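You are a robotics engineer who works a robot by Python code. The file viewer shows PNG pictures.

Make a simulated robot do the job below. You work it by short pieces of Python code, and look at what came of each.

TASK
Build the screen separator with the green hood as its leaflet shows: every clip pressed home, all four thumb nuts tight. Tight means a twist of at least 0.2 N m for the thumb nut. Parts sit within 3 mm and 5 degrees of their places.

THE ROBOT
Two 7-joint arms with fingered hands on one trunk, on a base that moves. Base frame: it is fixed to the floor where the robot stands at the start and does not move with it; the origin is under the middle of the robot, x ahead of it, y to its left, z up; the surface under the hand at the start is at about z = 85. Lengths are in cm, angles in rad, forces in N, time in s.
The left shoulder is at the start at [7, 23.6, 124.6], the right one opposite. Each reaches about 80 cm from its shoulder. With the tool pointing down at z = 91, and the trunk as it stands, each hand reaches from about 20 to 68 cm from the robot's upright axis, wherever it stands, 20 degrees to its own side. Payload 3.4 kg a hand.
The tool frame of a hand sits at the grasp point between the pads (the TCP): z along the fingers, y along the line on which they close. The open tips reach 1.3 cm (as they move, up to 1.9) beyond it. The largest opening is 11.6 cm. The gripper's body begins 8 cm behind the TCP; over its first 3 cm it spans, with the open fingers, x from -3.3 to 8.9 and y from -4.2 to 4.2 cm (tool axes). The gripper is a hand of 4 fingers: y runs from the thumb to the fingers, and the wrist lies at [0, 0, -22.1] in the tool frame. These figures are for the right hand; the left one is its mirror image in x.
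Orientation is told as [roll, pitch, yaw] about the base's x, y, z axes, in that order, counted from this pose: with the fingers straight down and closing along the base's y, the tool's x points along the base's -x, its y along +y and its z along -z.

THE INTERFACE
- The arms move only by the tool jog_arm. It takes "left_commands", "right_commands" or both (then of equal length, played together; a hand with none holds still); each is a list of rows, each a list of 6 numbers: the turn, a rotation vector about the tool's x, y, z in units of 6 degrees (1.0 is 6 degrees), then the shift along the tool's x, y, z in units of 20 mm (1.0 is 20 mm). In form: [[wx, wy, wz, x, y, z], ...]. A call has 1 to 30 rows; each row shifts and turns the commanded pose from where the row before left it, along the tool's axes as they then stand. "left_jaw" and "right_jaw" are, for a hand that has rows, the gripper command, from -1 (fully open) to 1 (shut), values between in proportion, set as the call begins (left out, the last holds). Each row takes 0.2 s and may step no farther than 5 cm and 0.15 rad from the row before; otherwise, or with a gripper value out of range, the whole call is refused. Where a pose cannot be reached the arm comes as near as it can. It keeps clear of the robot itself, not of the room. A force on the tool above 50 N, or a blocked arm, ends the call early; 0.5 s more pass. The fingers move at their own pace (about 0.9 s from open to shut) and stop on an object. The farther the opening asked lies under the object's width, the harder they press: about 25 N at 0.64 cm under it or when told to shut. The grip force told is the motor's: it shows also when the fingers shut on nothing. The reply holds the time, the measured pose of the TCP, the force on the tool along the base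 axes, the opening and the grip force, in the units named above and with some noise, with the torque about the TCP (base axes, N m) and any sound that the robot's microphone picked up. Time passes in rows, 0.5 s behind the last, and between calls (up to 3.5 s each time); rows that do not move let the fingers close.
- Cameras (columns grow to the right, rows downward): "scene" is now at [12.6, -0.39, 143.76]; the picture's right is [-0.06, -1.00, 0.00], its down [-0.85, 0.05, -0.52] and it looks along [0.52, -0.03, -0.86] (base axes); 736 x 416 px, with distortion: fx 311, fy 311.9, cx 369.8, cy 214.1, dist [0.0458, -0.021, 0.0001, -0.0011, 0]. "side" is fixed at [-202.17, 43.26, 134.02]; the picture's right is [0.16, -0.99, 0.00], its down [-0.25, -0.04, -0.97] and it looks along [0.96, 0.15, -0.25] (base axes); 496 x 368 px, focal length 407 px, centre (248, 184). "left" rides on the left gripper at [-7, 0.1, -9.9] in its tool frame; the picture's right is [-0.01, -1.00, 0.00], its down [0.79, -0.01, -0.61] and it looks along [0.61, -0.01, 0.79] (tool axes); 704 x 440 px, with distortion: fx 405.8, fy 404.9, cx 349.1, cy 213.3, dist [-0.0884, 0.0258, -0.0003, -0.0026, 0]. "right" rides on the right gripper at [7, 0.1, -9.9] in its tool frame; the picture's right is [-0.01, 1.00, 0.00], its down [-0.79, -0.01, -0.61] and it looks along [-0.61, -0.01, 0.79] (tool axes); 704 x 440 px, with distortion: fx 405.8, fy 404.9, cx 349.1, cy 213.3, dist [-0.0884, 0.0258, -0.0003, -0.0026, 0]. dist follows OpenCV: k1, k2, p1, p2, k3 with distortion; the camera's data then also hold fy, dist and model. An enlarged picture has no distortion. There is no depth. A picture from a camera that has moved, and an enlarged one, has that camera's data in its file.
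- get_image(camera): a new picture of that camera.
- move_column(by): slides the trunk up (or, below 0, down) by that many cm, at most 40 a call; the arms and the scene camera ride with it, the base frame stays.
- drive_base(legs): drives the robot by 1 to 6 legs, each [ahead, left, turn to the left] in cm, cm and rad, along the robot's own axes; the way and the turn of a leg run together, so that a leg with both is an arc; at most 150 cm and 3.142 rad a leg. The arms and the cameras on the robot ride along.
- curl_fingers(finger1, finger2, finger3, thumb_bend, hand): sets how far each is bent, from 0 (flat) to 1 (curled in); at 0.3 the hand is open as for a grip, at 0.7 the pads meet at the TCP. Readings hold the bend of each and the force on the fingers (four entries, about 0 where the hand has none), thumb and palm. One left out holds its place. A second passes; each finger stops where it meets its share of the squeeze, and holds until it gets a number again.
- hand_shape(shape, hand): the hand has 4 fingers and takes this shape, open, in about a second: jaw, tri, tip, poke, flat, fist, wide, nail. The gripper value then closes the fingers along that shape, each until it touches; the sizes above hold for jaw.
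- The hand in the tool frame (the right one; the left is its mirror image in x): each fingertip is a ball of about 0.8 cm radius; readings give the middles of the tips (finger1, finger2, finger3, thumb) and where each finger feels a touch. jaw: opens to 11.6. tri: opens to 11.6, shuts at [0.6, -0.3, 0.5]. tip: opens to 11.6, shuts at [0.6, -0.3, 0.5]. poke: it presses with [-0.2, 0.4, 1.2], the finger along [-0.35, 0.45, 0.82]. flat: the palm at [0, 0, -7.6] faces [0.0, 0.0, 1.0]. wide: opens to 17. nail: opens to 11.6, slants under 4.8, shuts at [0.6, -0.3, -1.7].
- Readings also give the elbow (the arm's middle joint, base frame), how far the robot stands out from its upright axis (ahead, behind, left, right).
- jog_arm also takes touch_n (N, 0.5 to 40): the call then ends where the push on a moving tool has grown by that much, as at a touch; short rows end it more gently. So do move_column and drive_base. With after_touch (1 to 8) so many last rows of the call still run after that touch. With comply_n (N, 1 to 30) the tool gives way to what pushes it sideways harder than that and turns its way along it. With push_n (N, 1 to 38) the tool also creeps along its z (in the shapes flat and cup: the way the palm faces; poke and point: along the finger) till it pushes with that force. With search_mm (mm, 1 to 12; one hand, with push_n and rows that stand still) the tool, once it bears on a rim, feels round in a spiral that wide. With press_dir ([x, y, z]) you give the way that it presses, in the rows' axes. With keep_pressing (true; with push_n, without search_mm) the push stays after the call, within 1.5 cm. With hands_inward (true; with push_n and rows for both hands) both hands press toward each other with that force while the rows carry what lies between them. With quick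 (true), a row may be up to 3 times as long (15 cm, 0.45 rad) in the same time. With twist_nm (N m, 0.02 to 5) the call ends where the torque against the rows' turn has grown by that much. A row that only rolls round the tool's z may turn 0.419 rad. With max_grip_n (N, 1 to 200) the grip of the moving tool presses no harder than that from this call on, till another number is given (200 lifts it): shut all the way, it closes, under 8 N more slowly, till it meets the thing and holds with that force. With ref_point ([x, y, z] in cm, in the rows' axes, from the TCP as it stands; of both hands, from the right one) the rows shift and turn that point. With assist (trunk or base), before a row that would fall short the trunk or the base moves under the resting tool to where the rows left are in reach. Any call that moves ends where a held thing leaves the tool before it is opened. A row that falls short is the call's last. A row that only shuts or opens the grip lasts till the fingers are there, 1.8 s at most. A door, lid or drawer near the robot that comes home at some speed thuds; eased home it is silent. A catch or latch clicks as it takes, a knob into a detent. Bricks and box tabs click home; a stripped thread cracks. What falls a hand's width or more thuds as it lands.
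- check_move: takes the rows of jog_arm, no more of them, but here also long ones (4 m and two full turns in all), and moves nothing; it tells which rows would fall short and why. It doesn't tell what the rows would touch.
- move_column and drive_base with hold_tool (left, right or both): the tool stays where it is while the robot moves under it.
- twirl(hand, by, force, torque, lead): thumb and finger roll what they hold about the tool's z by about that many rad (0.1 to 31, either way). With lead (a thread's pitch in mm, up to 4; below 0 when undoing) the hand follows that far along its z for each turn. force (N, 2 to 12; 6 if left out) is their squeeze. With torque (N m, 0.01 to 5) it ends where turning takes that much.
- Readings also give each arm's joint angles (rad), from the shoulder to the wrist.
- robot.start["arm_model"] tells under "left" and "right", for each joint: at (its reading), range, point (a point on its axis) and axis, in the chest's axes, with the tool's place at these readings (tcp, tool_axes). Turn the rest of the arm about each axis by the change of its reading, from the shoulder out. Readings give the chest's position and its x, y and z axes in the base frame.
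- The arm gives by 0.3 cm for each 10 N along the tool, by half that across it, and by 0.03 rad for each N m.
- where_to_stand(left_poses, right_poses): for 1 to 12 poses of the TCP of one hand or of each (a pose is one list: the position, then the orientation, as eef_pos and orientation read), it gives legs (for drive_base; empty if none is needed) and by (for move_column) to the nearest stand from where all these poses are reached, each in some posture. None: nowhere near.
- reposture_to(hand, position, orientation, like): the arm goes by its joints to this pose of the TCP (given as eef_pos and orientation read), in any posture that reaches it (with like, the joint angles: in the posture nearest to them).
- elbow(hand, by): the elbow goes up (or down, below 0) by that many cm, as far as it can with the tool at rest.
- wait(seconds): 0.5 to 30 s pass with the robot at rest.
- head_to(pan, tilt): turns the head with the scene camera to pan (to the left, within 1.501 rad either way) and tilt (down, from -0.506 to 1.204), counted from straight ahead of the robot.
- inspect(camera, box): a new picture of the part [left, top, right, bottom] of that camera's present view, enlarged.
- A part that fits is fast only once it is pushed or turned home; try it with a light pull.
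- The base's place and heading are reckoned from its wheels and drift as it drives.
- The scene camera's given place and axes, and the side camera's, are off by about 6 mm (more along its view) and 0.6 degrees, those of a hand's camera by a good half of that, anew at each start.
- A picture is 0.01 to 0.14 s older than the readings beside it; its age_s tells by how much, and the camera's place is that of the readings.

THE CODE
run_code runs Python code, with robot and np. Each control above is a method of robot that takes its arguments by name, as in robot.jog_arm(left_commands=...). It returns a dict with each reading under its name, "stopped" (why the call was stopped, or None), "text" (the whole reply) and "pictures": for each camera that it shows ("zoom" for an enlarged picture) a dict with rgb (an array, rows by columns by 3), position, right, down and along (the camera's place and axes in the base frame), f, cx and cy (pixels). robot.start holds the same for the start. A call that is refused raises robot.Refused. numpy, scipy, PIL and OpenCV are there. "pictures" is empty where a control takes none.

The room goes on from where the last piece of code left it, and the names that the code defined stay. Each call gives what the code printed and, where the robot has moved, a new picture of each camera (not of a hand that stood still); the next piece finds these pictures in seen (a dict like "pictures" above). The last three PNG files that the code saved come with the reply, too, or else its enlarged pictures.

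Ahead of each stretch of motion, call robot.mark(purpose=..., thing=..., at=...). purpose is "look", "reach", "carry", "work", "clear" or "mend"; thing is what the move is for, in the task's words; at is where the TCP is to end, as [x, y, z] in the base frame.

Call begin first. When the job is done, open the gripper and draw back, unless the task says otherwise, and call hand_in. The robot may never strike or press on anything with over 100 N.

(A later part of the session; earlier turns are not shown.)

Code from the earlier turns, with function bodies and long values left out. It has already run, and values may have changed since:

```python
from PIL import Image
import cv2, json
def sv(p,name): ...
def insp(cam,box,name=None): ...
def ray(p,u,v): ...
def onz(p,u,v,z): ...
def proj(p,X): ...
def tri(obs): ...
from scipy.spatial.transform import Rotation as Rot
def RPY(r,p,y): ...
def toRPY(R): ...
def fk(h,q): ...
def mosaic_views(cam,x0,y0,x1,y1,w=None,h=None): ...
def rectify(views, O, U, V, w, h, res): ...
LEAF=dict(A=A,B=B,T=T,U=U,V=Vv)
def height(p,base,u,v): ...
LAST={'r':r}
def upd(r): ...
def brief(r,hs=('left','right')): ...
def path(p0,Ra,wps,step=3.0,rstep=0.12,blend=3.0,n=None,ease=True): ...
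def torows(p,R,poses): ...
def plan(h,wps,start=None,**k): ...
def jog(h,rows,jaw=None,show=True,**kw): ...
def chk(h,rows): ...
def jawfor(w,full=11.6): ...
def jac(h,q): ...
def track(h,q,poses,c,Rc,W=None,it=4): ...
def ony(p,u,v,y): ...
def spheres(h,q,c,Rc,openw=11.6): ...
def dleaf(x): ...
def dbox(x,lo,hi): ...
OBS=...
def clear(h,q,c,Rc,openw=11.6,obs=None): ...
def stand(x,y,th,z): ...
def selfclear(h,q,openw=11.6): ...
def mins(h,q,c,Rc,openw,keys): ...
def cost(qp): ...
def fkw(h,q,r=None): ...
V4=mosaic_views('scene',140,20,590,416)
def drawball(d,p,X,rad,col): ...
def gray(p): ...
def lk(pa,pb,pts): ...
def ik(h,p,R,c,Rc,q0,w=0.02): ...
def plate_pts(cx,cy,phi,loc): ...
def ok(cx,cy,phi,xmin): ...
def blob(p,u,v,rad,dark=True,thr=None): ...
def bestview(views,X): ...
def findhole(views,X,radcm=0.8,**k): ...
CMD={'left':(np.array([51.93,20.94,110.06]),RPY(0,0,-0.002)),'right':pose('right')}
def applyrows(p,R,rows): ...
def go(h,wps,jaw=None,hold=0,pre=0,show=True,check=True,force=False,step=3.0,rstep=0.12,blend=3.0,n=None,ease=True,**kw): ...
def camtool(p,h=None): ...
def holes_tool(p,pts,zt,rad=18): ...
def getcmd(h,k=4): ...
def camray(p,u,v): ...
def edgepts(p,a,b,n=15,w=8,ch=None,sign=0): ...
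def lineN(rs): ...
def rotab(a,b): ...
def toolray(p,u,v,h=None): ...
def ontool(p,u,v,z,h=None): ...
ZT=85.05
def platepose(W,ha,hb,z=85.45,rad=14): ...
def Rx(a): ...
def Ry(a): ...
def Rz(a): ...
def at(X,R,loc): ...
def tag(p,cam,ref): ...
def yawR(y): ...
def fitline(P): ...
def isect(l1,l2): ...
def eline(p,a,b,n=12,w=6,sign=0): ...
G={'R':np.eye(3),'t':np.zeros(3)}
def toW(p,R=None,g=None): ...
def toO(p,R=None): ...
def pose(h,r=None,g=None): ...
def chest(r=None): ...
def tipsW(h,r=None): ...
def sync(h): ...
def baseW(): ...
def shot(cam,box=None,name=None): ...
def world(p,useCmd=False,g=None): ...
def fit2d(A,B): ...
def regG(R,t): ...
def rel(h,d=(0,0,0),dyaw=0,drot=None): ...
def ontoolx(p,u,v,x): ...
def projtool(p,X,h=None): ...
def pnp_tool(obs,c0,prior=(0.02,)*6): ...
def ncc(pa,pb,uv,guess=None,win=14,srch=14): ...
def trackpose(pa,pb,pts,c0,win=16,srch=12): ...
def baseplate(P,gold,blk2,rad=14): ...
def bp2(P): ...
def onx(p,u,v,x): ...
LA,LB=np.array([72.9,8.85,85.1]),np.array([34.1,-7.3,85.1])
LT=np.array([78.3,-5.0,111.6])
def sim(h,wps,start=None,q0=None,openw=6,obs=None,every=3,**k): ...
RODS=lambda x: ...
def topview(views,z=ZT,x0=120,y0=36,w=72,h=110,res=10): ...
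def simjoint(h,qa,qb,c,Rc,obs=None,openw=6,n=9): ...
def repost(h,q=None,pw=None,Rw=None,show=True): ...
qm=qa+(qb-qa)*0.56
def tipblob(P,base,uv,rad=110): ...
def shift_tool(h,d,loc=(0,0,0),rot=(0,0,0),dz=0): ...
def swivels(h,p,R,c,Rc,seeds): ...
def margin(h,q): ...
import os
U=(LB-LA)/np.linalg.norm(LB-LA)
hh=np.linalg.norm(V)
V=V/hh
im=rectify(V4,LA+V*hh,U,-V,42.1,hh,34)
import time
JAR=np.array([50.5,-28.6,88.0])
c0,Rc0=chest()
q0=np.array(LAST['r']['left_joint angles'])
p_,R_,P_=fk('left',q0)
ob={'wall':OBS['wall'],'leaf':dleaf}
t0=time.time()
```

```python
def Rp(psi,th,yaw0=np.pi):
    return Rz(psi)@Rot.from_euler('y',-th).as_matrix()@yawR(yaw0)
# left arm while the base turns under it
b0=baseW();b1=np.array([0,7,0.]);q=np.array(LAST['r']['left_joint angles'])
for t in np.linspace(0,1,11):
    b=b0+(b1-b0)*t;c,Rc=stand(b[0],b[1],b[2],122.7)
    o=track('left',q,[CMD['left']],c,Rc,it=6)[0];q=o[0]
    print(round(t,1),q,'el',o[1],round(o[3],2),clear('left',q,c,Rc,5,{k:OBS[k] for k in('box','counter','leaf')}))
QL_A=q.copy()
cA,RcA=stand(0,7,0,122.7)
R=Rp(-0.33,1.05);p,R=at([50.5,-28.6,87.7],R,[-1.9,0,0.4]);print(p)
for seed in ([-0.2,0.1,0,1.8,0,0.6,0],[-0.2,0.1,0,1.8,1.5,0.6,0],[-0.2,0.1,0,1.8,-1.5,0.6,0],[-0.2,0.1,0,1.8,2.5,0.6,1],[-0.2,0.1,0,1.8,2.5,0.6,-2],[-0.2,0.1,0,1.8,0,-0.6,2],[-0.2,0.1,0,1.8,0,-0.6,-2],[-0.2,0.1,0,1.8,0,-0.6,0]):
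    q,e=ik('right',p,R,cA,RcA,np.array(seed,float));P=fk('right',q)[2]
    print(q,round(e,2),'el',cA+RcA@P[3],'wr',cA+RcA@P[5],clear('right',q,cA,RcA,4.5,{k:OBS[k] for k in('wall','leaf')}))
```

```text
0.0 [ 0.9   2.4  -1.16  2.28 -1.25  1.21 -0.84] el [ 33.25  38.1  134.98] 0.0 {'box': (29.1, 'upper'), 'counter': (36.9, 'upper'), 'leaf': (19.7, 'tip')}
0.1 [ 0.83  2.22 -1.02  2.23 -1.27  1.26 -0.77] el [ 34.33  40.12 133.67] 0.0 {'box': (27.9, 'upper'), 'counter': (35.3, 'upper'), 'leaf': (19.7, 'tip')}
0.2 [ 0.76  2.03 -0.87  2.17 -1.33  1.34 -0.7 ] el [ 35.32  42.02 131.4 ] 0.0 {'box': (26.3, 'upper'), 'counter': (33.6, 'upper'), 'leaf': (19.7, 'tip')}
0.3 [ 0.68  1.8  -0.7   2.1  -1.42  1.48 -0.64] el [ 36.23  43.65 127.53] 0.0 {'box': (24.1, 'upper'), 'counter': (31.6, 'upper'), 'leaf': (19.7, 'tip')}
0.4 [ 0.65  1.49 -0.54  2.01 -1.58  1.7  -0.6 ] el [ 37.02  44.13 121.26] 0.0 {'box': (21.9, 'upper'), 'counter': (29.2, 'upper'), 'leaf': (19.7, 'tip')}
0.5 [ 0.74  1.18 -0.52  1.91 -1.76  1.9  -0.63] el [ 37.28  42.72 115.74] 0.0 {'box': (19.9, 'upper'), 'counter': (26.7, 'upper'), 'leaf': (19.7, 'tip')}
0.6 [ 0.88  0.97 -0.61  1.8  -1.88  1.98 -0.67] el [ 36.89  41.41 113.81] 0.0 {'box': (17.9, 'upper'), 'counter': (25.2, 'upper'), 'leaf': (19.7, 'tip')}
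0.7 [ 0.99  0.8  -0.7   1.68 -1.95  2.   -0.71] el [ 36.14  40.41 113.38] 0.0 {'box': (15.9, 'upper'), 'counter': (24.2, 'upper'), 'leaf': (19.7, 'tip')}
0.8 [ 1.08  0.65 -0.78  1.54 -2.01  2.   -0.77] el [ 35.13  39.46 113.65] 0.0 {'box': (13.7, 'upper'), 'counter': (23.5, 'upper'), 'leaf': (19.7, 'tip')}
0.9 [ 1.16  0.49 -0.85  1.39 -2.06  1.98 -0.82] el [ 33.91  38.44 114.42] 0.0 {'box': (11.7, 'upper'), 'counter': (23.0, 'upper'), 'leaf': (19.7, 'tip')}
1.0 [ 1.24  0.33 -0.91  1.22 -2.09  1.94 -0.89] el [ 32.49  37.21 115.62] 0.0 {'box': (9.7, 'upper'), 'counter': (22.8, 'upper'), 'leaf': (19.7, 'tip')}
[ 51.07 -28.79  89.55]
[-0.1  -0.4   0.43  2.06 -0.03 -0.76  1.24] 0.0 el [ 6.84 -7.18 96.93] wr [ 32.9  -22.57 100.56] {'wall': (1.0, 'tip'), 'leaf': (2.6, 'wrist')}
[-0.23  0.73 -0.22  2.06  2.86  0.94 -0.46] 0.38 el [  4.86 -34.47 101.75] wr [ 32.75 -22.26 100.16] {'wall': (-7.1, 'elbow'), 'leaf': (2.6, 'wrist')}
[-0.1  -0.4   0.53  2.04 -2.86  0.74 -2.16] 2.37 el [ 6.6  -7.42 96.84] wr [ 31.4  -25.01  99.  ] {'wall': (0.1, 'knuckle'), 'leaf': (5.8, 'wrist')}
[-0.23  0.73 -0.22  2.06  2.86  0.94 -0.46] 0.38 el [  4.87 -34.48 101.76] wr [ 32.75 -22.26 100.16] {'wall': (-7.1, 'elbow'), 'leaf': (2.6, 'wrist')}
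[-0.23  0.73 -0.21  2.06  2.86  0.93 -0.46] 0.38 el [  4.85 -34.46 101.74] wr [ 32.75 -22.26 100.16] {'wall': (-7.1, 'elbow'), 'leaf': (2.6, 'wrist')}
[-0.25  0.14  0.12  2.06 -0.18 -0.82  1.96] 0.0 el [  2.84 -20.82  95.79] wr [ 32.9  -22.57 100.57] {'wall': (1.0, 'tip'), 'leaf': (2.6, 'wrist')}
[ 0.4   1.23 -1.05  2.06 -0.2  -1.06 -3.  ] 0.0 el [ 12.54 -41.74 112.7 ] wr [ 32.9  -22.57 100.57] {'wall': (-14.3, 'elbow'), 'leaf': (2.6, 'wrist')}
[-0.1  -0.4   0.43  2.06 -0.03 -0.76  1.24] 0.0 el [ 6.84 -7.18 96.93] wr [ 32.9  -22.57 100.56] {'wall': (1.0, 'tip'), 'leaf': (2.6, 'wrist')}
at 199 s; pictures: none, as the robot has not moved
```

```python
CZ=131;SA=(0,7,-0.25)
b1=np.array(SA);q=np.array(LAST['r']['left_joint angles'])
for t in np.linspace(0,1,6):
    b=b0+(b1-b0)*t;c,Rc=stand(b[0],b[1],b[2],122.7)
    o=track('left',q,[CMD['left']],c,Rc,it=6)[0];q=o[0]
    print(round(t,1),q,'el',o[1],round(o[3],2))
cA,RcA=stand(*SA,CZ)
ob={k:OBS[k] for k in('wall','leaf')};ob['table']=lambda x:dbox(x,[12,-34,80],[110,33,85.8]);ob['hood']=lambda x:dbox(x,[15.5,-7.5,80],[30.5,18.5,91])
Pe=(np.array([28,-22.5,97]),Rp(-0.15,0.5))
qe,e=ik('right',*Pe,cA,RcA,np.array([-0.25,0.1,0.1,2.06,-0.18,-1.2,1.7]));print(qe,e,clear('right',qe,cA,RcA,11.6,ob))
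qp=np.array(LAST['r']['right_joint angles'])
simjoint('right',qp,qe,cA,RcA,ob,11.6,13)
Rf=Rp(-0.33,1.05);Pf=at([50.5,-28.6,87.7],Rf,[-1.9,0,0.4])
wps=[(np.array([37,-24.5,93.5]),Rp(-0.22,0.95)),(Pf[0]+np.array([-4.5,1.5,2]),Rf),Pf]
ps=path(*Pe,wps,step=2)
for (p,R),(q,el,wr,e) in zip(ps,track('right',qe,ps,cA,RcA)):
    print(p,q,'el',el,round(e,2),clear('right',q,cA,RcA,4.5,ob))
```

```text
0.0 [ 0.9   2.4  -1.16  2.28 -1.25  1.21 -0.84] el [ 33.25  38.1  134.98] 0.0
0.2 [ 0.8   2.14 -0.95  2.2  -1.29  1.29 -0.73] el [ 34.8   41.02 132.75] 0.0
0.4 [ 0.68  1.82 -0.7   2.08 -1.41  1.47 -0.64] el [ 36.13  43.52 127.85] 0.0
0.6 [ 0.66  1.34 -0.48  1.94 -1.68  1.81 -0.61] el [ 37.12  43.51 118.27] 0.0
0.8 [ 0.85  0.98 -0.57  1.78 -1.89  1.99 -0.68] el [ 36.74  41.2  113.68] 0.0
1.0 [ 1.03  0.74 -0.71  1.58 -2.    2.01 -0.75] el [ 35.49  39.73 113.43] 0.0
[-0.12  1.13 -0.55  2.51  0.39 -1.3   2.56] 0.9027574033500556 {'wall': (-13.8, 'elbow'), 'leaf': (5.0, 'tip'), 'table': (8.5, 'tip'), 'hood': (8.6, 'tip')}
0.0 [ 30.54  15.7  194.65] el [ 14.65 -13.54 154.34] {'wall': (12.2, 'upper'), 'leaf': (38.8, 'upper'), 'table': (46.6, 'upper'), 'hood': (43.1, 'upper')}
0.08 [ 38.4   13.07 189.4 ] el [ 19.04 -17.74 151.5 ] {'wall': (9.7, 'elbow'), 'leaf': (37.2, 'upper'), 'table': (45.8, 'upper'), 'hood': (42.4, 'upper')}
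0.17 [ 45.17  10.17 182.38] el [ 22.51 -21.76 147.27] {'wall': (5.6, 'elbow'), 'leaf': (33.1, 'elbow'), 'table': (44.6, 'upper'), 'hood': (41.4, 'upper')}
0.25 [ 50.71   7.14 173.79] el [ 24.7  -25.48 141.99] {'wall': (1.9, 'elbow'), 'leaf': (27.7, 'elbow'), 'table': (43.2, 'upper'), 'hood': (40.3, 'upper')}
0.33 [ 54.85   4.05 163.88] el [ 25.36 -28.79 136.12] {'wall': (-1.4, 'elbow'), 'leaf': (23.0, 'elbow'), 'table': (41.8, 'upper'), 'hood': (39.1, 'upper')}
0.42 [ 57.41   0.93 152.98] el [ 24.41 -31.64 130.18] {'wall': (-4.2, 'elbow'), 'leaf': (19.8, 'elbow'), 'table': (37.9, 'elbow'), 'hood': (38.0, 'upper')}
0.5 [ 58.17  -2.26 141.52] el [ 21.95 -34.   124.69] {'wall': (-6.6, 'elbow'), 'leaf': (17.8, 'fore'), 'table': (32.4, 'elbow'), 'hood': (36.4, 'elbow')}
0.58 [ 56.98  -5.59 130.07] el [ 18.22 -35.91 120.11] {'wall': (-8.5, 'elbow'), 'leaf': (12.5, 'tip'), 'table': (27.9, 'elbow'), 'hood': (34.2, 'elbow')}
0.67 [ 53.78  -9.11 119.34] el [ 13.59 -37.42 116.8 ] {'wall': (-10.0, 'elbow'), 'leaf': (2.0, 'tip'), 'table': (24.7, 'elbow'), 'hood': (29.9, 'knuckle')}
0.75 [ 48.77 -12.76 110.07] el [  8.54 -38.62 114.95] {'wall': (-11.2, 'elbow'), 'leaf': (-0.1, 'knuckle'), 'table': (17.7, 'tip'), 'hood': (22.2, 'knuckle')}
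0.83 [ 42.42 -16.41 102.94] el [  3.56 -39.59 114.59] {'wall': (-12.2, 'elbow'), 'leaf': (-0.9, 'palm'), 'table': (11.8, 'tip'), 'hood': (17.5, 'tip')}
0.92 [ 35.44 -19.8   98.38] el [ -0.87 -40.44 115.6 ] {'wall': (-13.0, 'elbow'), 'leaf': (-0.1, 'tip'), 'table': (8.8, 'tip'), 'hood': (9.8, 'tip')}
1.0 [ 28.63 -22.62  96.47] el [ -4.37 -41.24 117.69] {'wall': (-13.8, 'elbow'), 'leaf': (5.0, 'tip'), 'table': (8.5, 'tip'), 'hood': (8.6, 'tip')}
[ 28.93 -22.71  96.64] [-0.16  1.14 -0.55  2.51  0.29 -1.26  2.61] el [ -4.93 -41.29 118.02] 0.6 {'wall': (-13.9, 'elbow'), 'leaf': (7.7, 'knuckle'), 'table': (8.2, 'tip'), 'hood': (12.2, 'tip')}
[ 30.61 -23.08  95.99] [-0.17  1.1  -0.57  2.48  0.16 -1.19  2.63] el [ -5.18 -40.64 117.01] 0.0 {'wall': (-13.2, 'elbow'), 'leaf': (6.5, 'knuckle'), 'table': (7.9, 'tip'), 'hood': (11.9, 'knuckle')}
[ 32.29 -23.45  95.33] [-0.19  1.05 -0.6   2.42  0.03 -1.13  2.65] el [ -5.39 -39.86 115.88] 0.0 {'wall': (-12.5, 'elbow'), 'leaf': (5.7, 'knuckle'), 'table': (7.1, 'tip'), 'hood': (11.7, 'knuckle')}
[ 33.97 -23.83  94.68] [-0.19  1.   -0.61  2.35 -0.1  -1.06  2.69] el [ -5.55 -38.94 114.67] 0.0 {'wall': (-11.5, 'elbow'), 'leaf': (5.1, 'knuckle'), 'table': (6.4, 'tip'), 'hood': (11.7, 'knuckle')}
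[ 35.66 -24.22  94.07] [-0.19  0.94 -0.62  2.28 -0.21 -0.99  2.72] el [ -5.49 -37.92 113.41] 0.0 {'wall': (-10.5, 'elbow'), 'leaf': (4.9, 'knuckle'), 'table': (5.7, 'tip'), 'hood': (11.8, 'knuckle')}
[ 37.37 -24.65  93.54] [-0.17  0.88 -0.63  2.21 -0.29 -0.95  2.74] el [ -5.11 -36.91 112.19] 0.0 {'wall': (-9.5, 'elbow'), 'leaf': (5.0, 'cam'), 'table': (5.1, 'tip'), 'hood': (12.4, 'knuckle')}
[ 39.09 -25.12  93.09] [-0.14  0.83 -0.64  2.14 -0.34 -0.92  2.75] el [ -4.4  -35.98 111.09] 0.0 {'wall': (-8.6, 'elbow'), 'leaf': (4.5, 'cam'), 'table': (4.6, 'tip'), 'hood': (13.0, 'palm')}
[ 40.82 -25.62  92.72] [-0.09  0.78 -0.65  2.07 -0.36 -0.9   2.75] el [ -3.38 -35.17 110.15] 0.0 {'wall': (-7.8, 'elbow'), 'leaf': (4.2, 'cam'), 'table': (4.3, 'tip'), 'hood': (13.1, 'palm')}
[ 42.56 -26.12  92.37] [-0.05  0.73 -0.65  2.   -0.38 -0.88  2.75] el [ -2.24 -34.38 109.33] 0.0 {'wall': (-7.0, 'elbow'), 'leaf': (4.2, 'cam'), 'table': (3.9, 'tip'), 'hood': (13.3, 'flange')}
[ 44.29 -26.63  91.99] [-0.    0.68 -0.66  1.93 -0.39 -0.87  2.75] el [ -1.04 -33.59 108.62] 0.0 {'wall': (-6.2, 'elbow'), 'leaf': (4.6, 'cam'), 'table': (3.5, 'tip'), 'hood': (12.9, 'wrist')}
[ 45.99 -27.15  91.54] [ 0.05  0.64 -0.66  1.85 -0.41 -0.84  2.75] el [  0.23 -32.89 108.08] 0.0 {'wall': (-5.5, 'elbow'), 'leaf': (4.1, 'flange'), 'table': (3.0, 'tip'), 'hood': (12.6, 'wrist')}
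[ 47.66 -27.67  90.98] [ 0.09  0.6  -0.67  1.77 -0.41 -0.81  2.75] el [  1.54 -32.28 107.69] 0.0 {'wall': (-4.9, 'elbow'), 'leaf': (3.9, 'flange'), 'table': (2.5, 'tip'), 'hood': (12.4, 'wrist')}
[ 49.29 -28.2   90.34] [ 0.14  0.56 -0.67  1.69 -0.41 -0.78  2.75] el [  2.9  -31.74 107.46] 0.0 {'wall': (-4.3, 'elbow'), 'leaf': (3.3, 'wrist'), 'table': (1.8, 'tip'), 'hood': (12.3, 'wrist')}
[ 50.5  -28.61  89.8 ] [ 0.18  0.54 -0.68  1.62 -0.41 -0.75  2.74] el [  3.96 -31.38 107.36] 0.0 {'wall': (-4.0, 'elbow'), 'leaf': (2.8, 'wrist'), 'table': (1.3, 'tip'), 'hood': (12.4, 'wrist')}
[ 51.07 -28.79  89.55] [ 0.2   0.52 -0.68  1.59 -0.4  -0.73  2.74] el [  4.46 -31.2  107.34] 0.0 {'wall': (-3.8, 'elbow'), 'leaf': (2.6, 'wrist'), 'table': (1.1, 'tip'), 'hood': (12.5, 'wrist')}
at 199 s; pictures: none, as the robot has not moved
```

```python
p=shot('scene',[230,130,390,230],'a.png');w=world(p)
pl,Rl=pose('left')
# rectify on the plane of the near pair (x = tcp-1.9)
im=rectify([w],[pl[0]-1.9,pl[1]+9,pl[2]+14],[0,-1,0],[0,0,-1],18,17,45)
im=np.ascontiguousarray(im)
for k in range(-8,9): cv2.line(im,(int((9+k)*45),0),(int((9+k)*45),765),(255,255,0) if k else (255,0,0),1)
for k in range(0,17,2): cv2.line(im,(0,k*45),(810,k*45),(0,255,255),1)
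Image.fromarray(im).save('b.png')
im=rectify(V4,[62,-18,ZT],[0,-1,0],[-1,0,0],20,24,40);im=np.ascontiguousarray(im)
for k in range(0,20,2): cv2.line(im,(k*40,0),(k*40,960),(255,255,0),1)
for k in range(0,24,2): cv2.line(im,(0,k*40),(800,k*40),(0,255,255),1)
Image.fromarray(im).save('c.png')
```

```text
at 199 s; pictures: a.png, b.png, c.png
```

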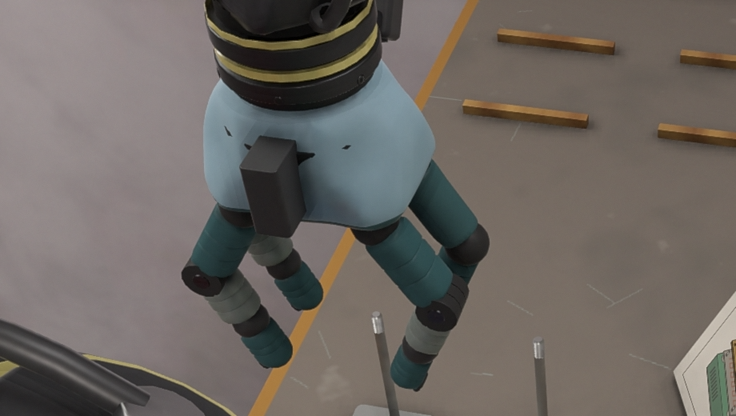

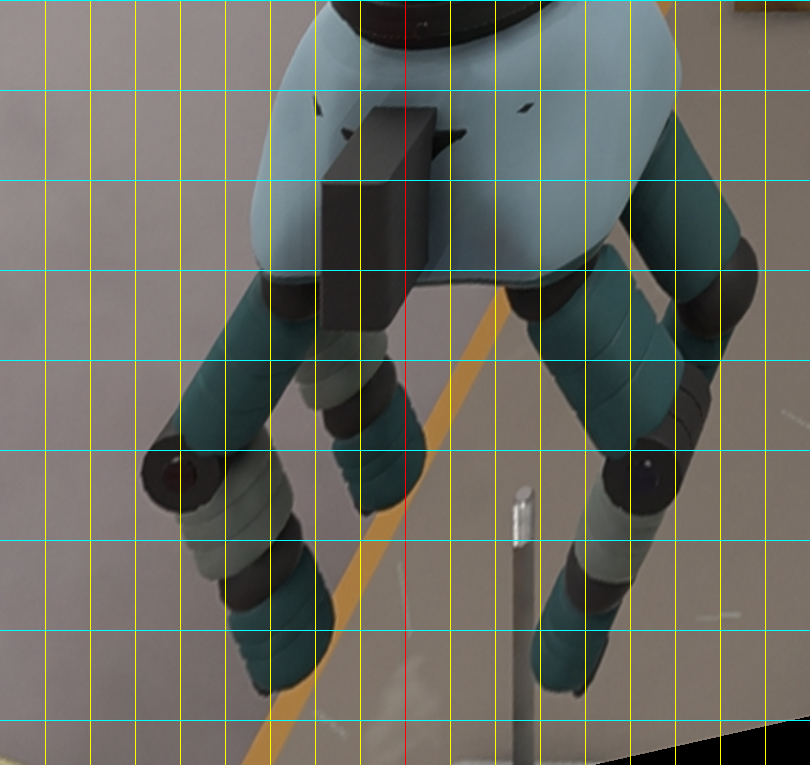

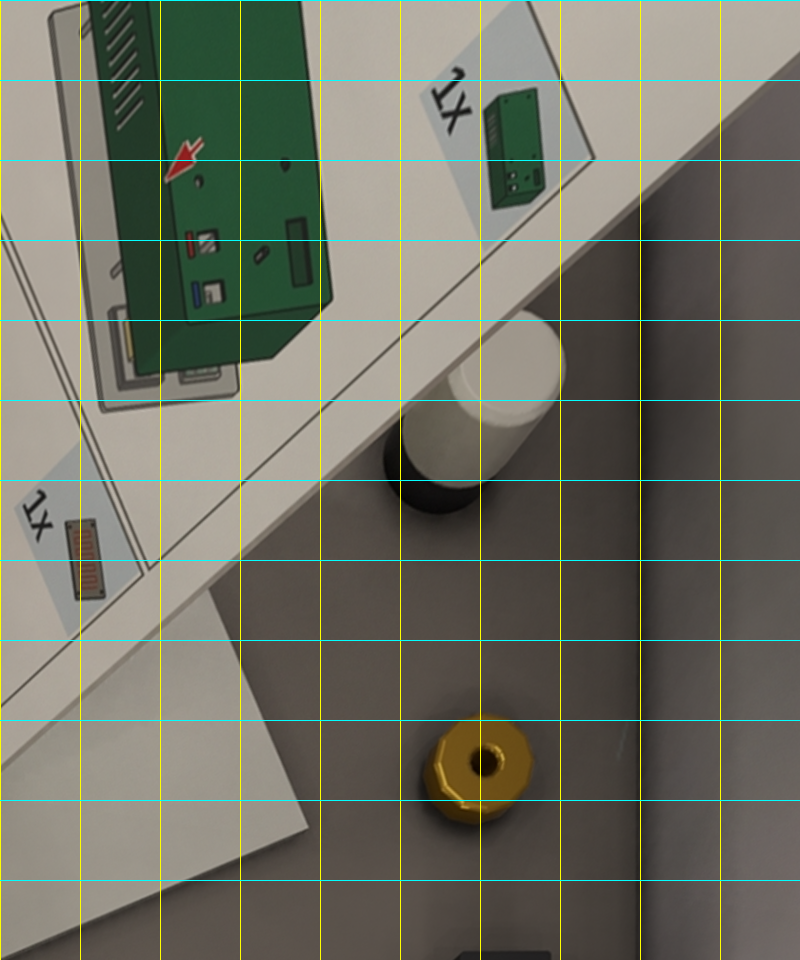

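```python
WALL=-33.6
OBS['wall']=lambda x:x[1]-WALL
def fing(w):
    t=w/2+.8;kn=np.interp(t,[0.8,3.1,6.6],[4.0,5.2,6.4]);sj=np.interp(t,[0.8,3.1,6.6],[2.3,4.1,6.7])
    return [(t,.45,.8,'tip'),(sj,-1.45,.8,'j2'),(kn,np.interp(t,[.8,6.6],[-3.9,-4.6]),.95,'knuckle')]
def spheres(h,q,c,Rc,openw=11.6):
    p,R,P=fk(h,q); sh,el,wr=P[1],P[3],P[5]; S=[]
    for t in np.linspace(0.25,0.8,4): S.append((sh+(el-sh)*t,5.0,'upper'))
    S.append((el,6.5,'elbow'))
    for t in np.linspace(0.2,0.85,5): S.append((el+(wr-el)*t,4.6,'fore'))
    S.append((wr,5.5,'wrist'))
    sx=1 if h=='right' else -1
    for l,rad,n in (([0,0,-16],4.2,'flange'),([0,0,-10.5],4.4,'palm'),([6.5*sx,0,-10.5],2.8,'cam'),([-4*sx,0,-11.5],1.8,'block')): S.append((p+R@np.array(l),rad,n))
    ow=openw if np.ndim(openw) else (openw,openw)   # (camera pair, other pair)
    for a,w in((1.9*sx,ow[0]),(-1.9*sx,ow[1])):
        for b in(-1,1):
            for y,z,rad,n in fing(w): S.append((p+R@np.array([a,b*y,z]),rad,n))
    return [(c+Rc@x,rad,n) for x,rad,n in S]
ob={k:OBS[k] for k in('wall','leaf')};ob['table']=lambda x:dbox(x,[12,-34,80],[110,33,85.8]);ob['hood']=lambda x:dbox(x,[15.5,-7.5,80],[30.5,18.5,91])
JAR=np.array([50.5,-28.55,87.6])
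def showpath(h,q,P0,wps,c,Rc,ow,ob,every=2,**k):
    ps=path(*P0,wps,**k);o=track(h,q,ps,c,Rc)
    for i,((p,R),(q,el,wr,e)) in enumerate(zip(ps,o)):
        if i%every==0 or i==len(ps)-1: print(np.round(p,1),q,'el',np.round(el),round(e,1),' '.join(f"{k}:{v[0]}{v[1][:3]}" for k,v in clear(h,q,c,Rc,ow,ob).items()))
    return o[-1][0]
Rf=Rp(-0.42,1.2);Pf=at(JAR,Rf,[-1.9,0,0.4])
for SA,CZ in(((1,7,-0.2),138),((1,7,-0.2),131),((-3,7,-0.25),128)):
    cA,RcA=stand(*SA,CZ);print(SA,CZ)
    Pe=(np.array([31,-21,98]),Rp(-0.35,0.85))
    qe,e=ik('right',*Pe,cA,RcA,np.array([-0.6,0.0,0.2,2.2,-0.18,-0.8,1.7]),w=0.05);print(qe,e)
    showpath('right',qe,Pe,[(np.array([38,-23.2,93.5]),Rp(-0.42,1.15)),(Pf[0]+np.array([-4.5,2,1.5]),Rf),Pf],cA,RcA,3.8,ob,step=2)
```

```text
(1, 7, -0.2) 138
[-0.85 -0.19 -0.12  2.32 -0.35 -0.64  1.75] 0.00013520719079781796
[ 31.8 -21.3  97.5] [-0.83 -0.21 -0.11  2.27 -0.37 -0.58  1.76] el [-13.  -8. 118.] 0.0 wall:7.4knu leaf:4.0j2 table:9.1tip hood:9.8knu
[ 34.8 -22.2  95.6] [-0.73 -0.28 -0.04  2.09 -0.45 -0.35  1.81] el [-10.  -7. 117.] 0.0 wall:6.8knu leaf:2.4knu table:7.1tip hood:9.1knu
[ 37.8 -23.2  93.8] [-0.6  -0.37  0.05  1.9  -0.53 -0.15  1.83] el [ -7.  -6. 115.] 0.0 wall:6.0knu leaf:2.4knu table:5.3tip hood:9.2wri
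[ 41.  -24.4  92.6] [-0.45 -0.39  0.14  1.74 -0.55 -0.07  1.83] el [ -3.  -6. 114.] 0.0 wall:4.9knu leaf:3.1cam table:4.1tip hood:7.9wri
[ 44.2 -25.8  91.6] [-0.31 -0.38  0.2   1.61 -0.56 -0.04  1.83] el [ -0.  -7. 113.] 0.0 wall:3.6knu leaf:3.4cam table:3.1tip hood:7.9wri
[ 47.4 -27.2  90.6] [-0.17 -0.36  0.27  1.45 -0.57 -0.01  1.82] el [  3.  -8. 112.] 0.0 wall:2.2knu leaf:3.6fla table:2.1tip hood:8.2wri
[ 50.2 -28.4  89.7] [-0.03 -0.35  0.33  1.3  -0.59  0.03  1.81] el [  6. -10. 112.] 0.0 wall:1.0knu leaf:2.5wri table:1.2tip hood:8.7wri
[ 50.8 -28.7  89.5] [-0.   -0.34  0.35  1.27 -0.59  0.03  1.81] el [  7. -10. 112.] 0.0 wall:0.7knu leaf:2.3wri table:1.0tip hood:8.9wri
(1, 7, -0.2) 131
[-0.89 -0.31 -0.18  2.51 -0.36 -0.76  1.59] 1.0124043480855136
[ 31.8 -21.3  97.5] [-0.88 -0.3  -0.16  2.51 -0.33 -0.75  1.59] el [-13.  -6. 112.] 0.0 wall:7.4knu leaf:4.0j2 table:9.1tip hood:9.8knu
[ 34.8 -22.2  95.6] [-0.79 -0.33 -0.11  2.34 -0.37 -0.53  1.64] el [-11.  -5. 111.] 0.0 wall:6.8knu leaf:2.4knu table:7.1tip hood:9.1knu
[ 37.8 -23.2  93.8] [-0.68 -0.37 -0.04  2.17 -0.41 -0.35  1.68] el [ -9.  -5. 109.] 0.0 wall:6.0knu leaf:2.4knu table:5.3tip hood:9.2wri
[ 41.  -24.4  92.6] [-0.54 -0.38  0.03  2.02 -0.42 -0.28  1.69] el [ -6.  -6. 108.] 0.0 wall:4.9knu leaf:3.1cam table:4.1tip hood:7.9wri
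[ 44.2 -25.8  91.6] [-0.4  -0.36  0.08  1.9  -0.42 -0.27  1.7 ] el [ -2.  -7. 106.] 0.0 wall:3.6knu leaf:3.4cam table:3.1tip hood:7.9wri
[ 47.4 -27.2  90.6] [-0.26 -0.34  0.13  1.76 -0.42 -0.25  1.71] el [  1.  -8. 105.] 0.0 wall:2.2knu leaf:3.6fla table:2.1tip hood:7.9for
[ 50.2 -28.4  89.7] [-0.14 -0.31  0.17  1.63 -0.43 -0.23  1.72] el [  4. -10. 105.] 0.0 wall:1.0knu leaf:2.5wri table:1.2tip hood:8.0for
[ 50.8 -28.7  89.5] [-0.12 -0.31  0.18  1.6  -0.43 -0.23  1.72] el [  4. -10. 105.] 0.0 wall:0.7knu leaf:2.3wri table:1.0tip hood:8.0for
(-3, 7, -0.25) 128
[-0.6  -0.17 -0.26  2.51 -0.4  -1.09  1.69] 0.00015489336174892627
[ 31.8 -21.3  97.5] [-0.59 -0.17 -0.25  2.47 -0.42 -1.02  1.71] el [-13.  -9. 104.] 0.0 wall:7.4knu leaf:4.0j2 table:9.1tip hood:9.8knu
[ 34.8 -22.2  95.6] [-0.56 -0.19 -0.22  2.31 -0.48 -0.78  1.81] el [-12.  -9. 104.] 0.0 wall:6.8knu leaf:2.4knu table:7.1tip hood:9.1knu
[ 37.8 -23.2  93.8] [-0.49 -0.23 -0.16  2.14 -0.57 -0.58  1.89] el [-10.  -9. 103.] 0.0 wall:6.0knu leaf:2.4knu table:5.3tip hood:9.2wri
[ 41.  -24.4  92.6] [-0.37 -0.25 -0.11  1.99 -0.6  -0.49  1.93] el [ -7.  -9. 102.] 0.0 wall:4.9knu leaf:3.1cam table:4.1tip hood:7.9wri
[ 44.2 -25.8  91.6] [-0.24 -0.24 -0.06  1.84 -0.6  -0.45  1.95] el [ -4. -10. 102.] 0.0 wall:3.6knu leaf:3.4cam table:3.1tip hood:7.6for
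[ 47.4 -27.2  90.6] [-0.11 -0.24 -0.01  1.69 -0.6  -0.41  1.97] el [ -1. -11. 101.] 0.0 wall:2.2knu leaf:3.6fla table:2.1tip hood:7.3for
[ 50.2 -28.4  89.7] [ 0.   -0.23  0.03  1.55 -0.61 -0.37  1.98] el [  2. -12. 101.] 0.0 wall:1.0knu leaf:2.5wri table:1.2tip hood:7.6for
[ 50.8 -28.7  89.5] [ 0.03 -0.23  0.04  1.52 -0.62 -0.36  1.99] el [  3. -13. 101.] 0.0 wall:0.7knu leaf:2.3wri table:1.0tip hood:7.6for
at 199 s; pictures: none, as the robot has not moved
```

```python
SA,CZ=(-3,7,-0.25),129
cA,RcA=stand(*SA,CZ)
def showj(h,qs,c,Rc,ow,ob,n=7):
    for qa,qb in zip(qs[:-1],qs[1:]):
        qa=np.array(qa);qb=np.array(qb);pa=c+Rc@fk(h,qa)[0];pb=c+Rc@fk(h,qb)[0];u=(pb-pa)/np.linalg.norm(pb-pa)
        for t in np.linspace(0,1,n):
            q=qa+(qb-qa)*t;p,R,P=fk(h,q);pw=c+Rc@p;d=pw-pa
            print(round(t,2),np.round(pw,1),'z',np.round((Rc@R)[:,2],2),'el',np.round(c+Rc@P[3]),'off',round(np.linalg.norm(d-(d@u)*u),1),'self',round(selfclear(h,q,4),1),' '.join(f"{k}:{v[0]}{v[1][:3]}" for k,v in clear(h,q,c,Rc,ow,ob).items()))
        print()
Pe=(np.array([29.5,-20.5,98]),Rp(-0.3,0.85))
Q=swivels('right',*Pe,cA,RcA,[[-0.6,0.1,0.0,2.4,-0.4,-1.1,2]])
Q=sorted(Q,key=lambda q:q[1])
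for q in Q[:10]: print(q,cA+RcA@fk('right',q)[2][3])
qe=min(Q,key=lambda q:abs(q[1]-0.15));print(qe)
qm=[0.6,0.1,0.2,2.25,-0.3,-1.5,1.95]
showj('right',[qp,qm,qe],cA,RcA,4,ob,9)
```

```text
Traceback (most recent call last):
  File "code116", line 14, in <module>
    qe=min(Q,key=lambda q:abs(q[1]-0.15));print(qe)
ValueError: min() iterable argument is empty
at 199 s; pictures: none, as the robot has not moved
```

```python
Pe=(np.array([31,-21,96.5]),Rp(-0.3,0.95))
Q=swivels('right',*Pe,cA,RcA,[[-0.6,0.1,0.0,2.3,-0.4,-1.0,2]])
Q=sorted(Q,key=lambda q:q[1])
for q in Q[:10]: print(q,cA+RcA@fk('right',q)[2][3])
qe=min(Q,key=lambda q:abs(q[1]-0.15));print(qe)
qm=[0.6,0.1,0.2,2.25,-0.3,-1.5,1.95]
showj('right',[qp,qm,qe],cA,RcA,4,ob,9)
```

```text
[-0.73 -0.29 -0.18  2.44 -0.27 -0.77  1.49] [-15.05  -5.97 107.66]
[-0.7  -0.16 -0.21  2.44 -0.33 -0.8   1.65] [-15.86  -9.19 106.66]
[-0.67 -0.03 -0.24  2.44 -0.37 -0.85  1.81] [-16.34 -12.67 105.91]
[-0.64  0.11 -0.27  2.44 -0.41 -0.89  1.97] [-16.42 -16.33 105.45]
[-0.6   0.24 -0.31  2.44 -0.43 -0.95  2.12] [-16.09 -20.11 105.34]
[-0.55  0.38 -0.37  2.44 -0.45 -1.01  2.26] [-15.32 -23.86 105.58]
[-0.48  0.51 -0.43  2.44 -0.45 -1.06  2.4 ] [-14.13 -27.46 106.18]
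[-0.41  0.64 -0.5   2.44 -0.45 -1.12  2.53] [-12.59 -30.75 107.09]
[-0.32  0.75 -0.6   2.44 -0.44 -1.17  2.66] [-10.82 -33.62 108.25]
[-0.21  0.85 -0.7   2.44 -0.42 -1.22  2.77] [ -8.94 -35.98 109.55]
[-0.64  0.11 -0.27  2.44 -0.41 -0.89  1.97]
0.0 [ 27.5  15.7 192.6] z [0.29 0.45 0.85] el [ 12. -14. 152.] off 0.0 self 4.5 wall:11.9upp leaf:40.2upp table:45.2upp hood:42.0upp
0.12 [ 30.5  18.9 185.8] z [0.23 0.66 0.72] el [ 16. -16. 149.] off 7.5 self 8.9 wall:11.1elb leaf:37.8elb table:44.2upp hood:41.0upp
0.25 [ 32.3  18.5 179.8] z [0.19 0.78 0.6 ] el [ 20. -18. 144.] off 11.7 self 12.1 wall:8.8elb leaf:31.7elb table:42.8upp hood:39.8upp
0.38 [ 35.5  14.8 174.7] z [0.23 0.82 0.53] el [ 23. -20. 139.] off 13.6 self 13.6 wall:6.8elb leaf:25.3elb table:41.3upp hood:38.4upp
0.5 [ 40.8   8.  169.8] z [0.41 0.77 0.48] el [ 25. -22. 132.] off 14.9 self 15.3 wall:5.0elb leaf:19.3elb table:39.7upp hood:36.8upp
0.62 [ 47.2  -2.6 163.7] z [0.68 0.59 0.43] el [ 24. -23. 126.] off 17.0 self 15.8 wall:3.6elb leaf:14.5elb table:33.5elb hood:31.8elb
0.75 [ 51.6 -16.8 155. ] z [0.92 0.24 0.3 ] el [ 22. -24. 119.] off 17.7 self 14.7 wall:2.6elb leaf:12.7elb table:26.9elb hood:26.4elb
0.88 [ 49.7 -32.7 143.6] z [ 0.97 -0.24  0.07] el [ 19. -25. 113.] off 12.9 self 12.3 wall:-4.3knu leaf:14.7elb table:20.9elb hood:21.8elb
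1.0 [ 39.2 -46.3 131.8] z [ 0.7  -0.68 -0.21] el [ 14. -25. 108.] off 0.0 self 9.5 wall:-16.2tip leaf:19.1elb table:15.9elb hood:18.3elb

0.0 [ 39.2 -46.3 131.8] z [ 0.7  -0.68 -0.21] el [ 14. -25. 108.] off 0.0 self 9.5 wall:-16.2tip leaf:19.1elb table:15.9elb hood:18.3elb
0.12 [ 40.4 -44.3 127.1] z [ 0.71 -0.66 -0.24] el [ 11. -24. 106.] off 2.4 self 7.9 wall:-14.3tip leaf:19.4for table:13.4elb hood:16.3elb
0.25 [ 41.  -41.9 122.2] z [ 0.73 -0.63 -0.27] el [  7. -23. 104.] off 4.2 self 7.0 wall:-11.9tip leaf:15.8blo table:12.1elb hood:15.4elb
0.38 [ 41.  -39.1 117.2] z [ 0.75 -0.59 -0.31] el [  3. -22. 102.] off 5.4 self 7.0 wall:-9.2tip leaf:11.6knu table:12.3elb hood:15.7elb
0.5 [ 40.3 -36.  112.3] z [ 0.77 -0.53 -0.36] el [ -1. -21. 102.] off 5.9 self 5.9 wall:-6.1tip leaf:7.3knu table:13.9elb hood:17.1elb
0.62 [ 38.9 -32.5 107.7] z [ 0.78 -0.47 -0.41] el [ -5. -20. 102.] off 5.7 self 4.7 wall:-2.7j2 leaf:4.7knu table:16.6elb hood:18.8for
0.75 [ 36.9 -28.9 103.4] z [ 0.79 -0.4  -0.47] el [ -9. -19. 102.] off 4.6 self 3.1 wall:0.6knu leaf:3.7knu table:14.8tip hood:18.4for
0.88 [ 34.2 -25.   99.6] z [ 0.79 -0.32 -0.53] el [-13. -17. 104.] off 2.7 self 1.9 wall:4.0knu leaf:4.0knu table:11.1tip hood:13.4knu
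1.0 [ 31.  -21.   96.5] z [ 0.78 -0.24 -0.58] el [-16. -16. 105.] off 0.0 self 0.4 wall:7.5knu leaf:4.9j2 table:8.1tip hood:8.8knu
at 199 s; pictures: none, as the robot has not moved
```

```python
robot.mark(purpose='reach',thing='filter jar',at=[50.8,-28.7,89.5])
r=upd(robot.move_column(by=6.3));sync('left');sync('right');brief(r)
r=upd(robot.drive_base(legs=[[-13.9,-3.0,0.55]],hold_tool='left'));sync('left');sync('right');brief(r)
r=upd(robot.head_to(pan=0.25,tilt=0.85))
print(baseW(),chest()[0],CMD['left'][0],CMD['right'][0])
```

```text
t 200.6 stopped: None | base [6.16, 2.59, -0.828] chest z 128.98
  left pos [56.87, 19.62, 109.08] ori [0.002, 0.007, -0.031] F [0.3, 0.5, -0.5] M [0.0, -0.02, -0.01] open 4.58 grip 0.1
    q [0.906, 2.402, -1.152, 2.304, -1.246, 1.216, -0.831] elbow [34.36, 37.65, 141.27] ff [0.1, 0.0, 0.1, 0.1, 0.0, 0.0]
  right pos [37.52, -6.37, 192.49] ori [-2.586, -0.106, 2.161] F [1.6, -0.3, -0.7] M [0.03, 0.01, 0.0] open 11.61 grip 0.1
    q [2.608, -0.185, -1.169, 0.735, 2.721, 0.312, 2.819] elbow [7.74, -22.37, 152.03] ff [0.0, 0.0, 0.0, 0.0, 0.0, 0.0]
t 206.0 stopped: None | base [-7.4, 7.35, -0.24] chest z 128.91
  left pos [56.18, 21.61, 109.17] ori [0.005, 0.006, 0.008] F [0.6, -0.2, -0.7] M [0.03, -0.01, -0.02] open 4.61 grip 0.0
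    q [1.227, 0.611, -0.859, 1.189, -2.049, 1.915, -0.927] elbow [30.74, 36.39, 122.76] ff [0.1, 0.0, 0.0, 0.1, 0.0, 0.1]
  right pos [24.01, 16.8, 192.63] ori [-2.587, -0.109, 2.747] F [-1.0, -0.1, 0.3] M [-0.02, -0.02, 0.03] open 11.61 grip 0.0
    q [2.615, -0.185, -1.173, 0.738, 2.733, 0.314, 2.812] elbow [7.58, -12.09, 152.13] ff [0.0, 0.0, 0.1, 0.0, 0.0, 0.0]
[-7.24  7.02 -0.21] [ -6.63   7.31 128.91] [ 55.74  23.08 109.22] [ 23.8   17.45 192.61]
at 208 s; pictures: scene, right, left, side
```

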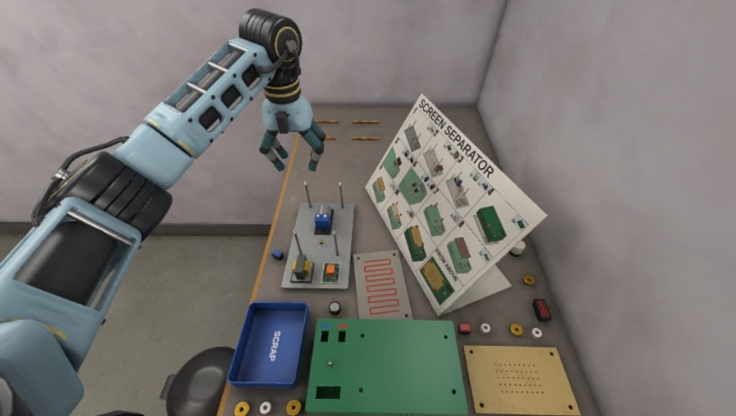

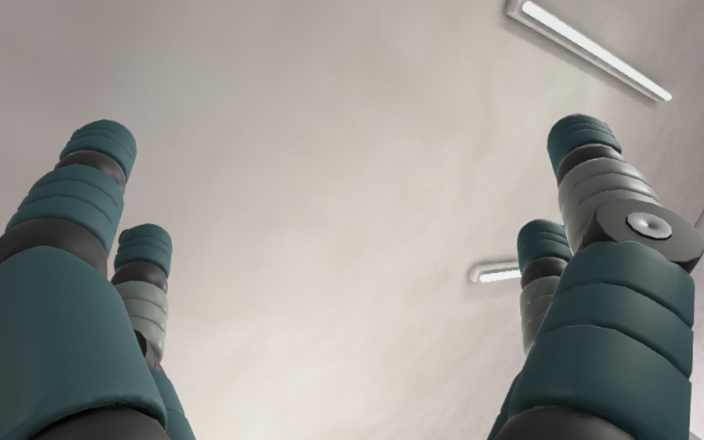

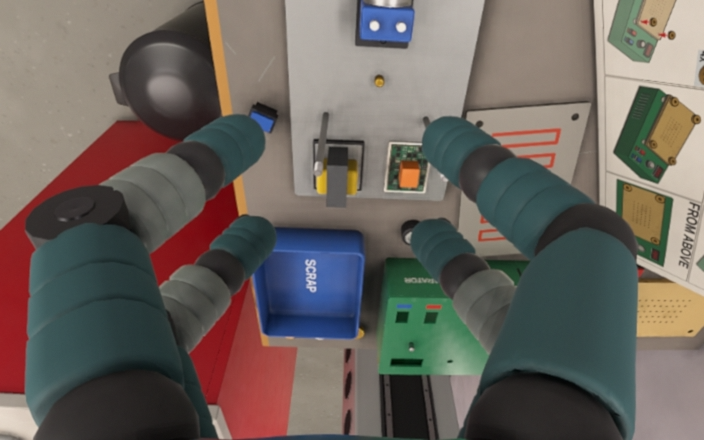

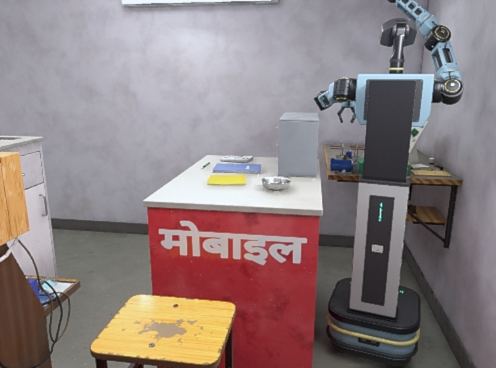

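```python
def views(cam,x0,y0,x1,y1):
    out=[]
    for p in mosaic_views(cam,x0,y0,x1,y1):
        p=dict(p);p['cam']=cam;p['cmd']={h:(CMD[h][0].copy(),CMD[h][1].copy()) for h in CMD};p['r']=LAST['r'];p['G']=dict(G);out.append(p)
    return out
S5=views('scene',215,165,600,416);print(len(S5))
W5=[world(p) for p in S5]
im=rectify(W5,[70,36,ZT],[0,-1,0],[-1,0,0],72,60,16);Image.fromarray(im).save('a.png')
p=shot('scene',[480,215,570,285],'b.png')
```

```text
20
at 208 s; pictures: a.png, b.png
```

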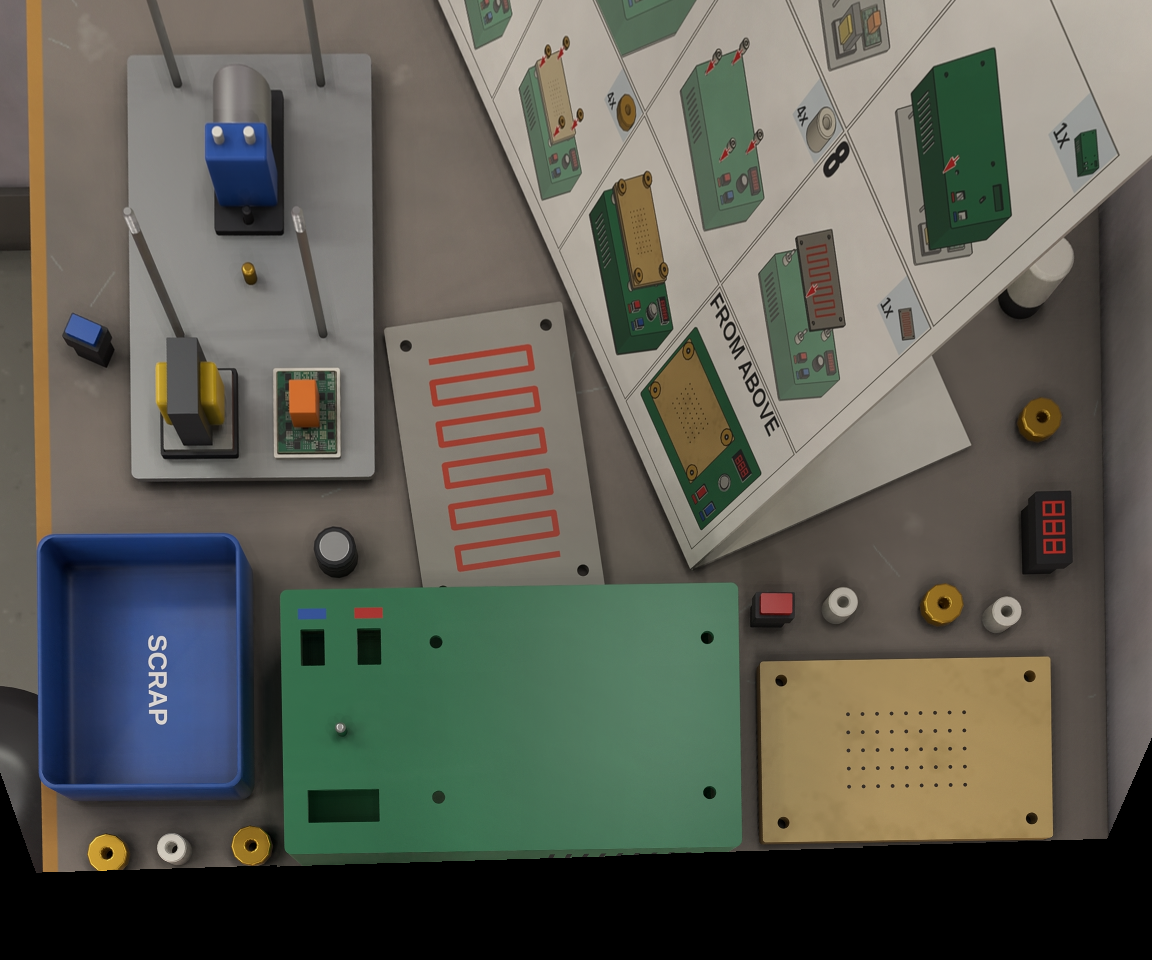

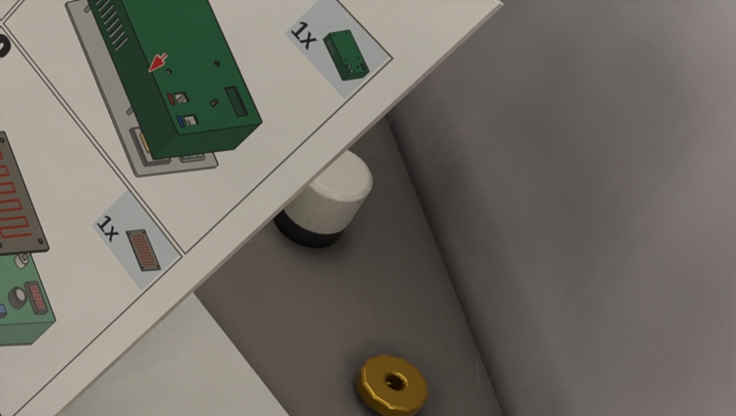

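```python
def darkspot(Wv,X,z,half=1.2,res=40,inv=False):
    im=rectify(Wv,[X[0]+half,X[1]+half,z],[0,-1,0],[-1,0,0],2*half,2*half,res).astype(float).mean(2)
    if inv: im=-im
    im=cv2.GaussianBlur(im,(0,0),1.0)
    lo=np.percentile(im,3);hi=np.median(im);m=(im<(lo+hi)/2).astype(np.uint8)
    n,lab,st,cen=cv2.connectedComponentsWithStats(m);k=1+np.argmax(st[1:,4])
    return np.array([X[0]+half-(cen[k][1]+.5)/res,X[1]+half-(cen[k][0]+.5)/res,z]),2*np.sqrt(st[k,4]/np.pi)/res
A=[];B=[]
for X,z in(((17.8,-13.3),85.7),((26.6,-13.3),85.7),((17.8,-28.7),85.7),((26.6,-28.7),85.7),((27.4,7.8),91),((18.6,7.8),91),((27.4,-7.5),91),((18.6,-7.5),91)):
    a,da=darkspot(V4,X,z,0.9)
    b,db=darkspot(W5,a+np.array([0.4,0.6,0]),z,0.95);print(a,round(da,2),b,round(db,2));A.append(a);B.append(b)
R_,t_,th,e=fit2d(B,A);print(th,t_,e)
pL=shot('left');wL=world(pL)
print('pin by left cam',onz(wL,379,80,86.8),'after',R_@onz(wL,379,80,86.8)+t_)
print('pin by scene',darkspot(W5,(52.3,20.4),86.8,0.8)[0])
```

```text
[ 17.81 -13.33  85.7 ] 0.71 [ 18.46 -12.77  85.7 ] 0.72
[ 26.61 -13.35  85.7 ] 0.72 [ 27.25 -12.63  85.7 ] 0.72
[ 17.79 -28.7   85.7 ] 0.72 [ 18.72 -28.13  85.7 ] 0.71
[ 26.58 -28.73  85.7 ] 0.72 [ 27.51 -28.    85.7 ] 0.71
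[27.46  7.82 91.  ] 0.72 [27.71  8.55 91.  ] 0.72
[18.66  7.84 91.  ] 0.73 [18.91  8.4  91.  ] 0.74
[27.43 -7.57 91.  ] 0.72 [27.96 -6.84 91.  ] 0.72
[18.63 -7.54 91.  ] 0.72 [19.17 -6.97 91.  ] 0.72
-0.018597899055551276 [-0.4  -0.22  0.  ] 0.015012825636631533
pin by left cam [52.02 20.46 86.8 ] after [51.99 19.27 86.8 ]
pin by scene [51.85 19.98 86.8 ]
at 208 s; pictures: none, as the robot has not moved
```

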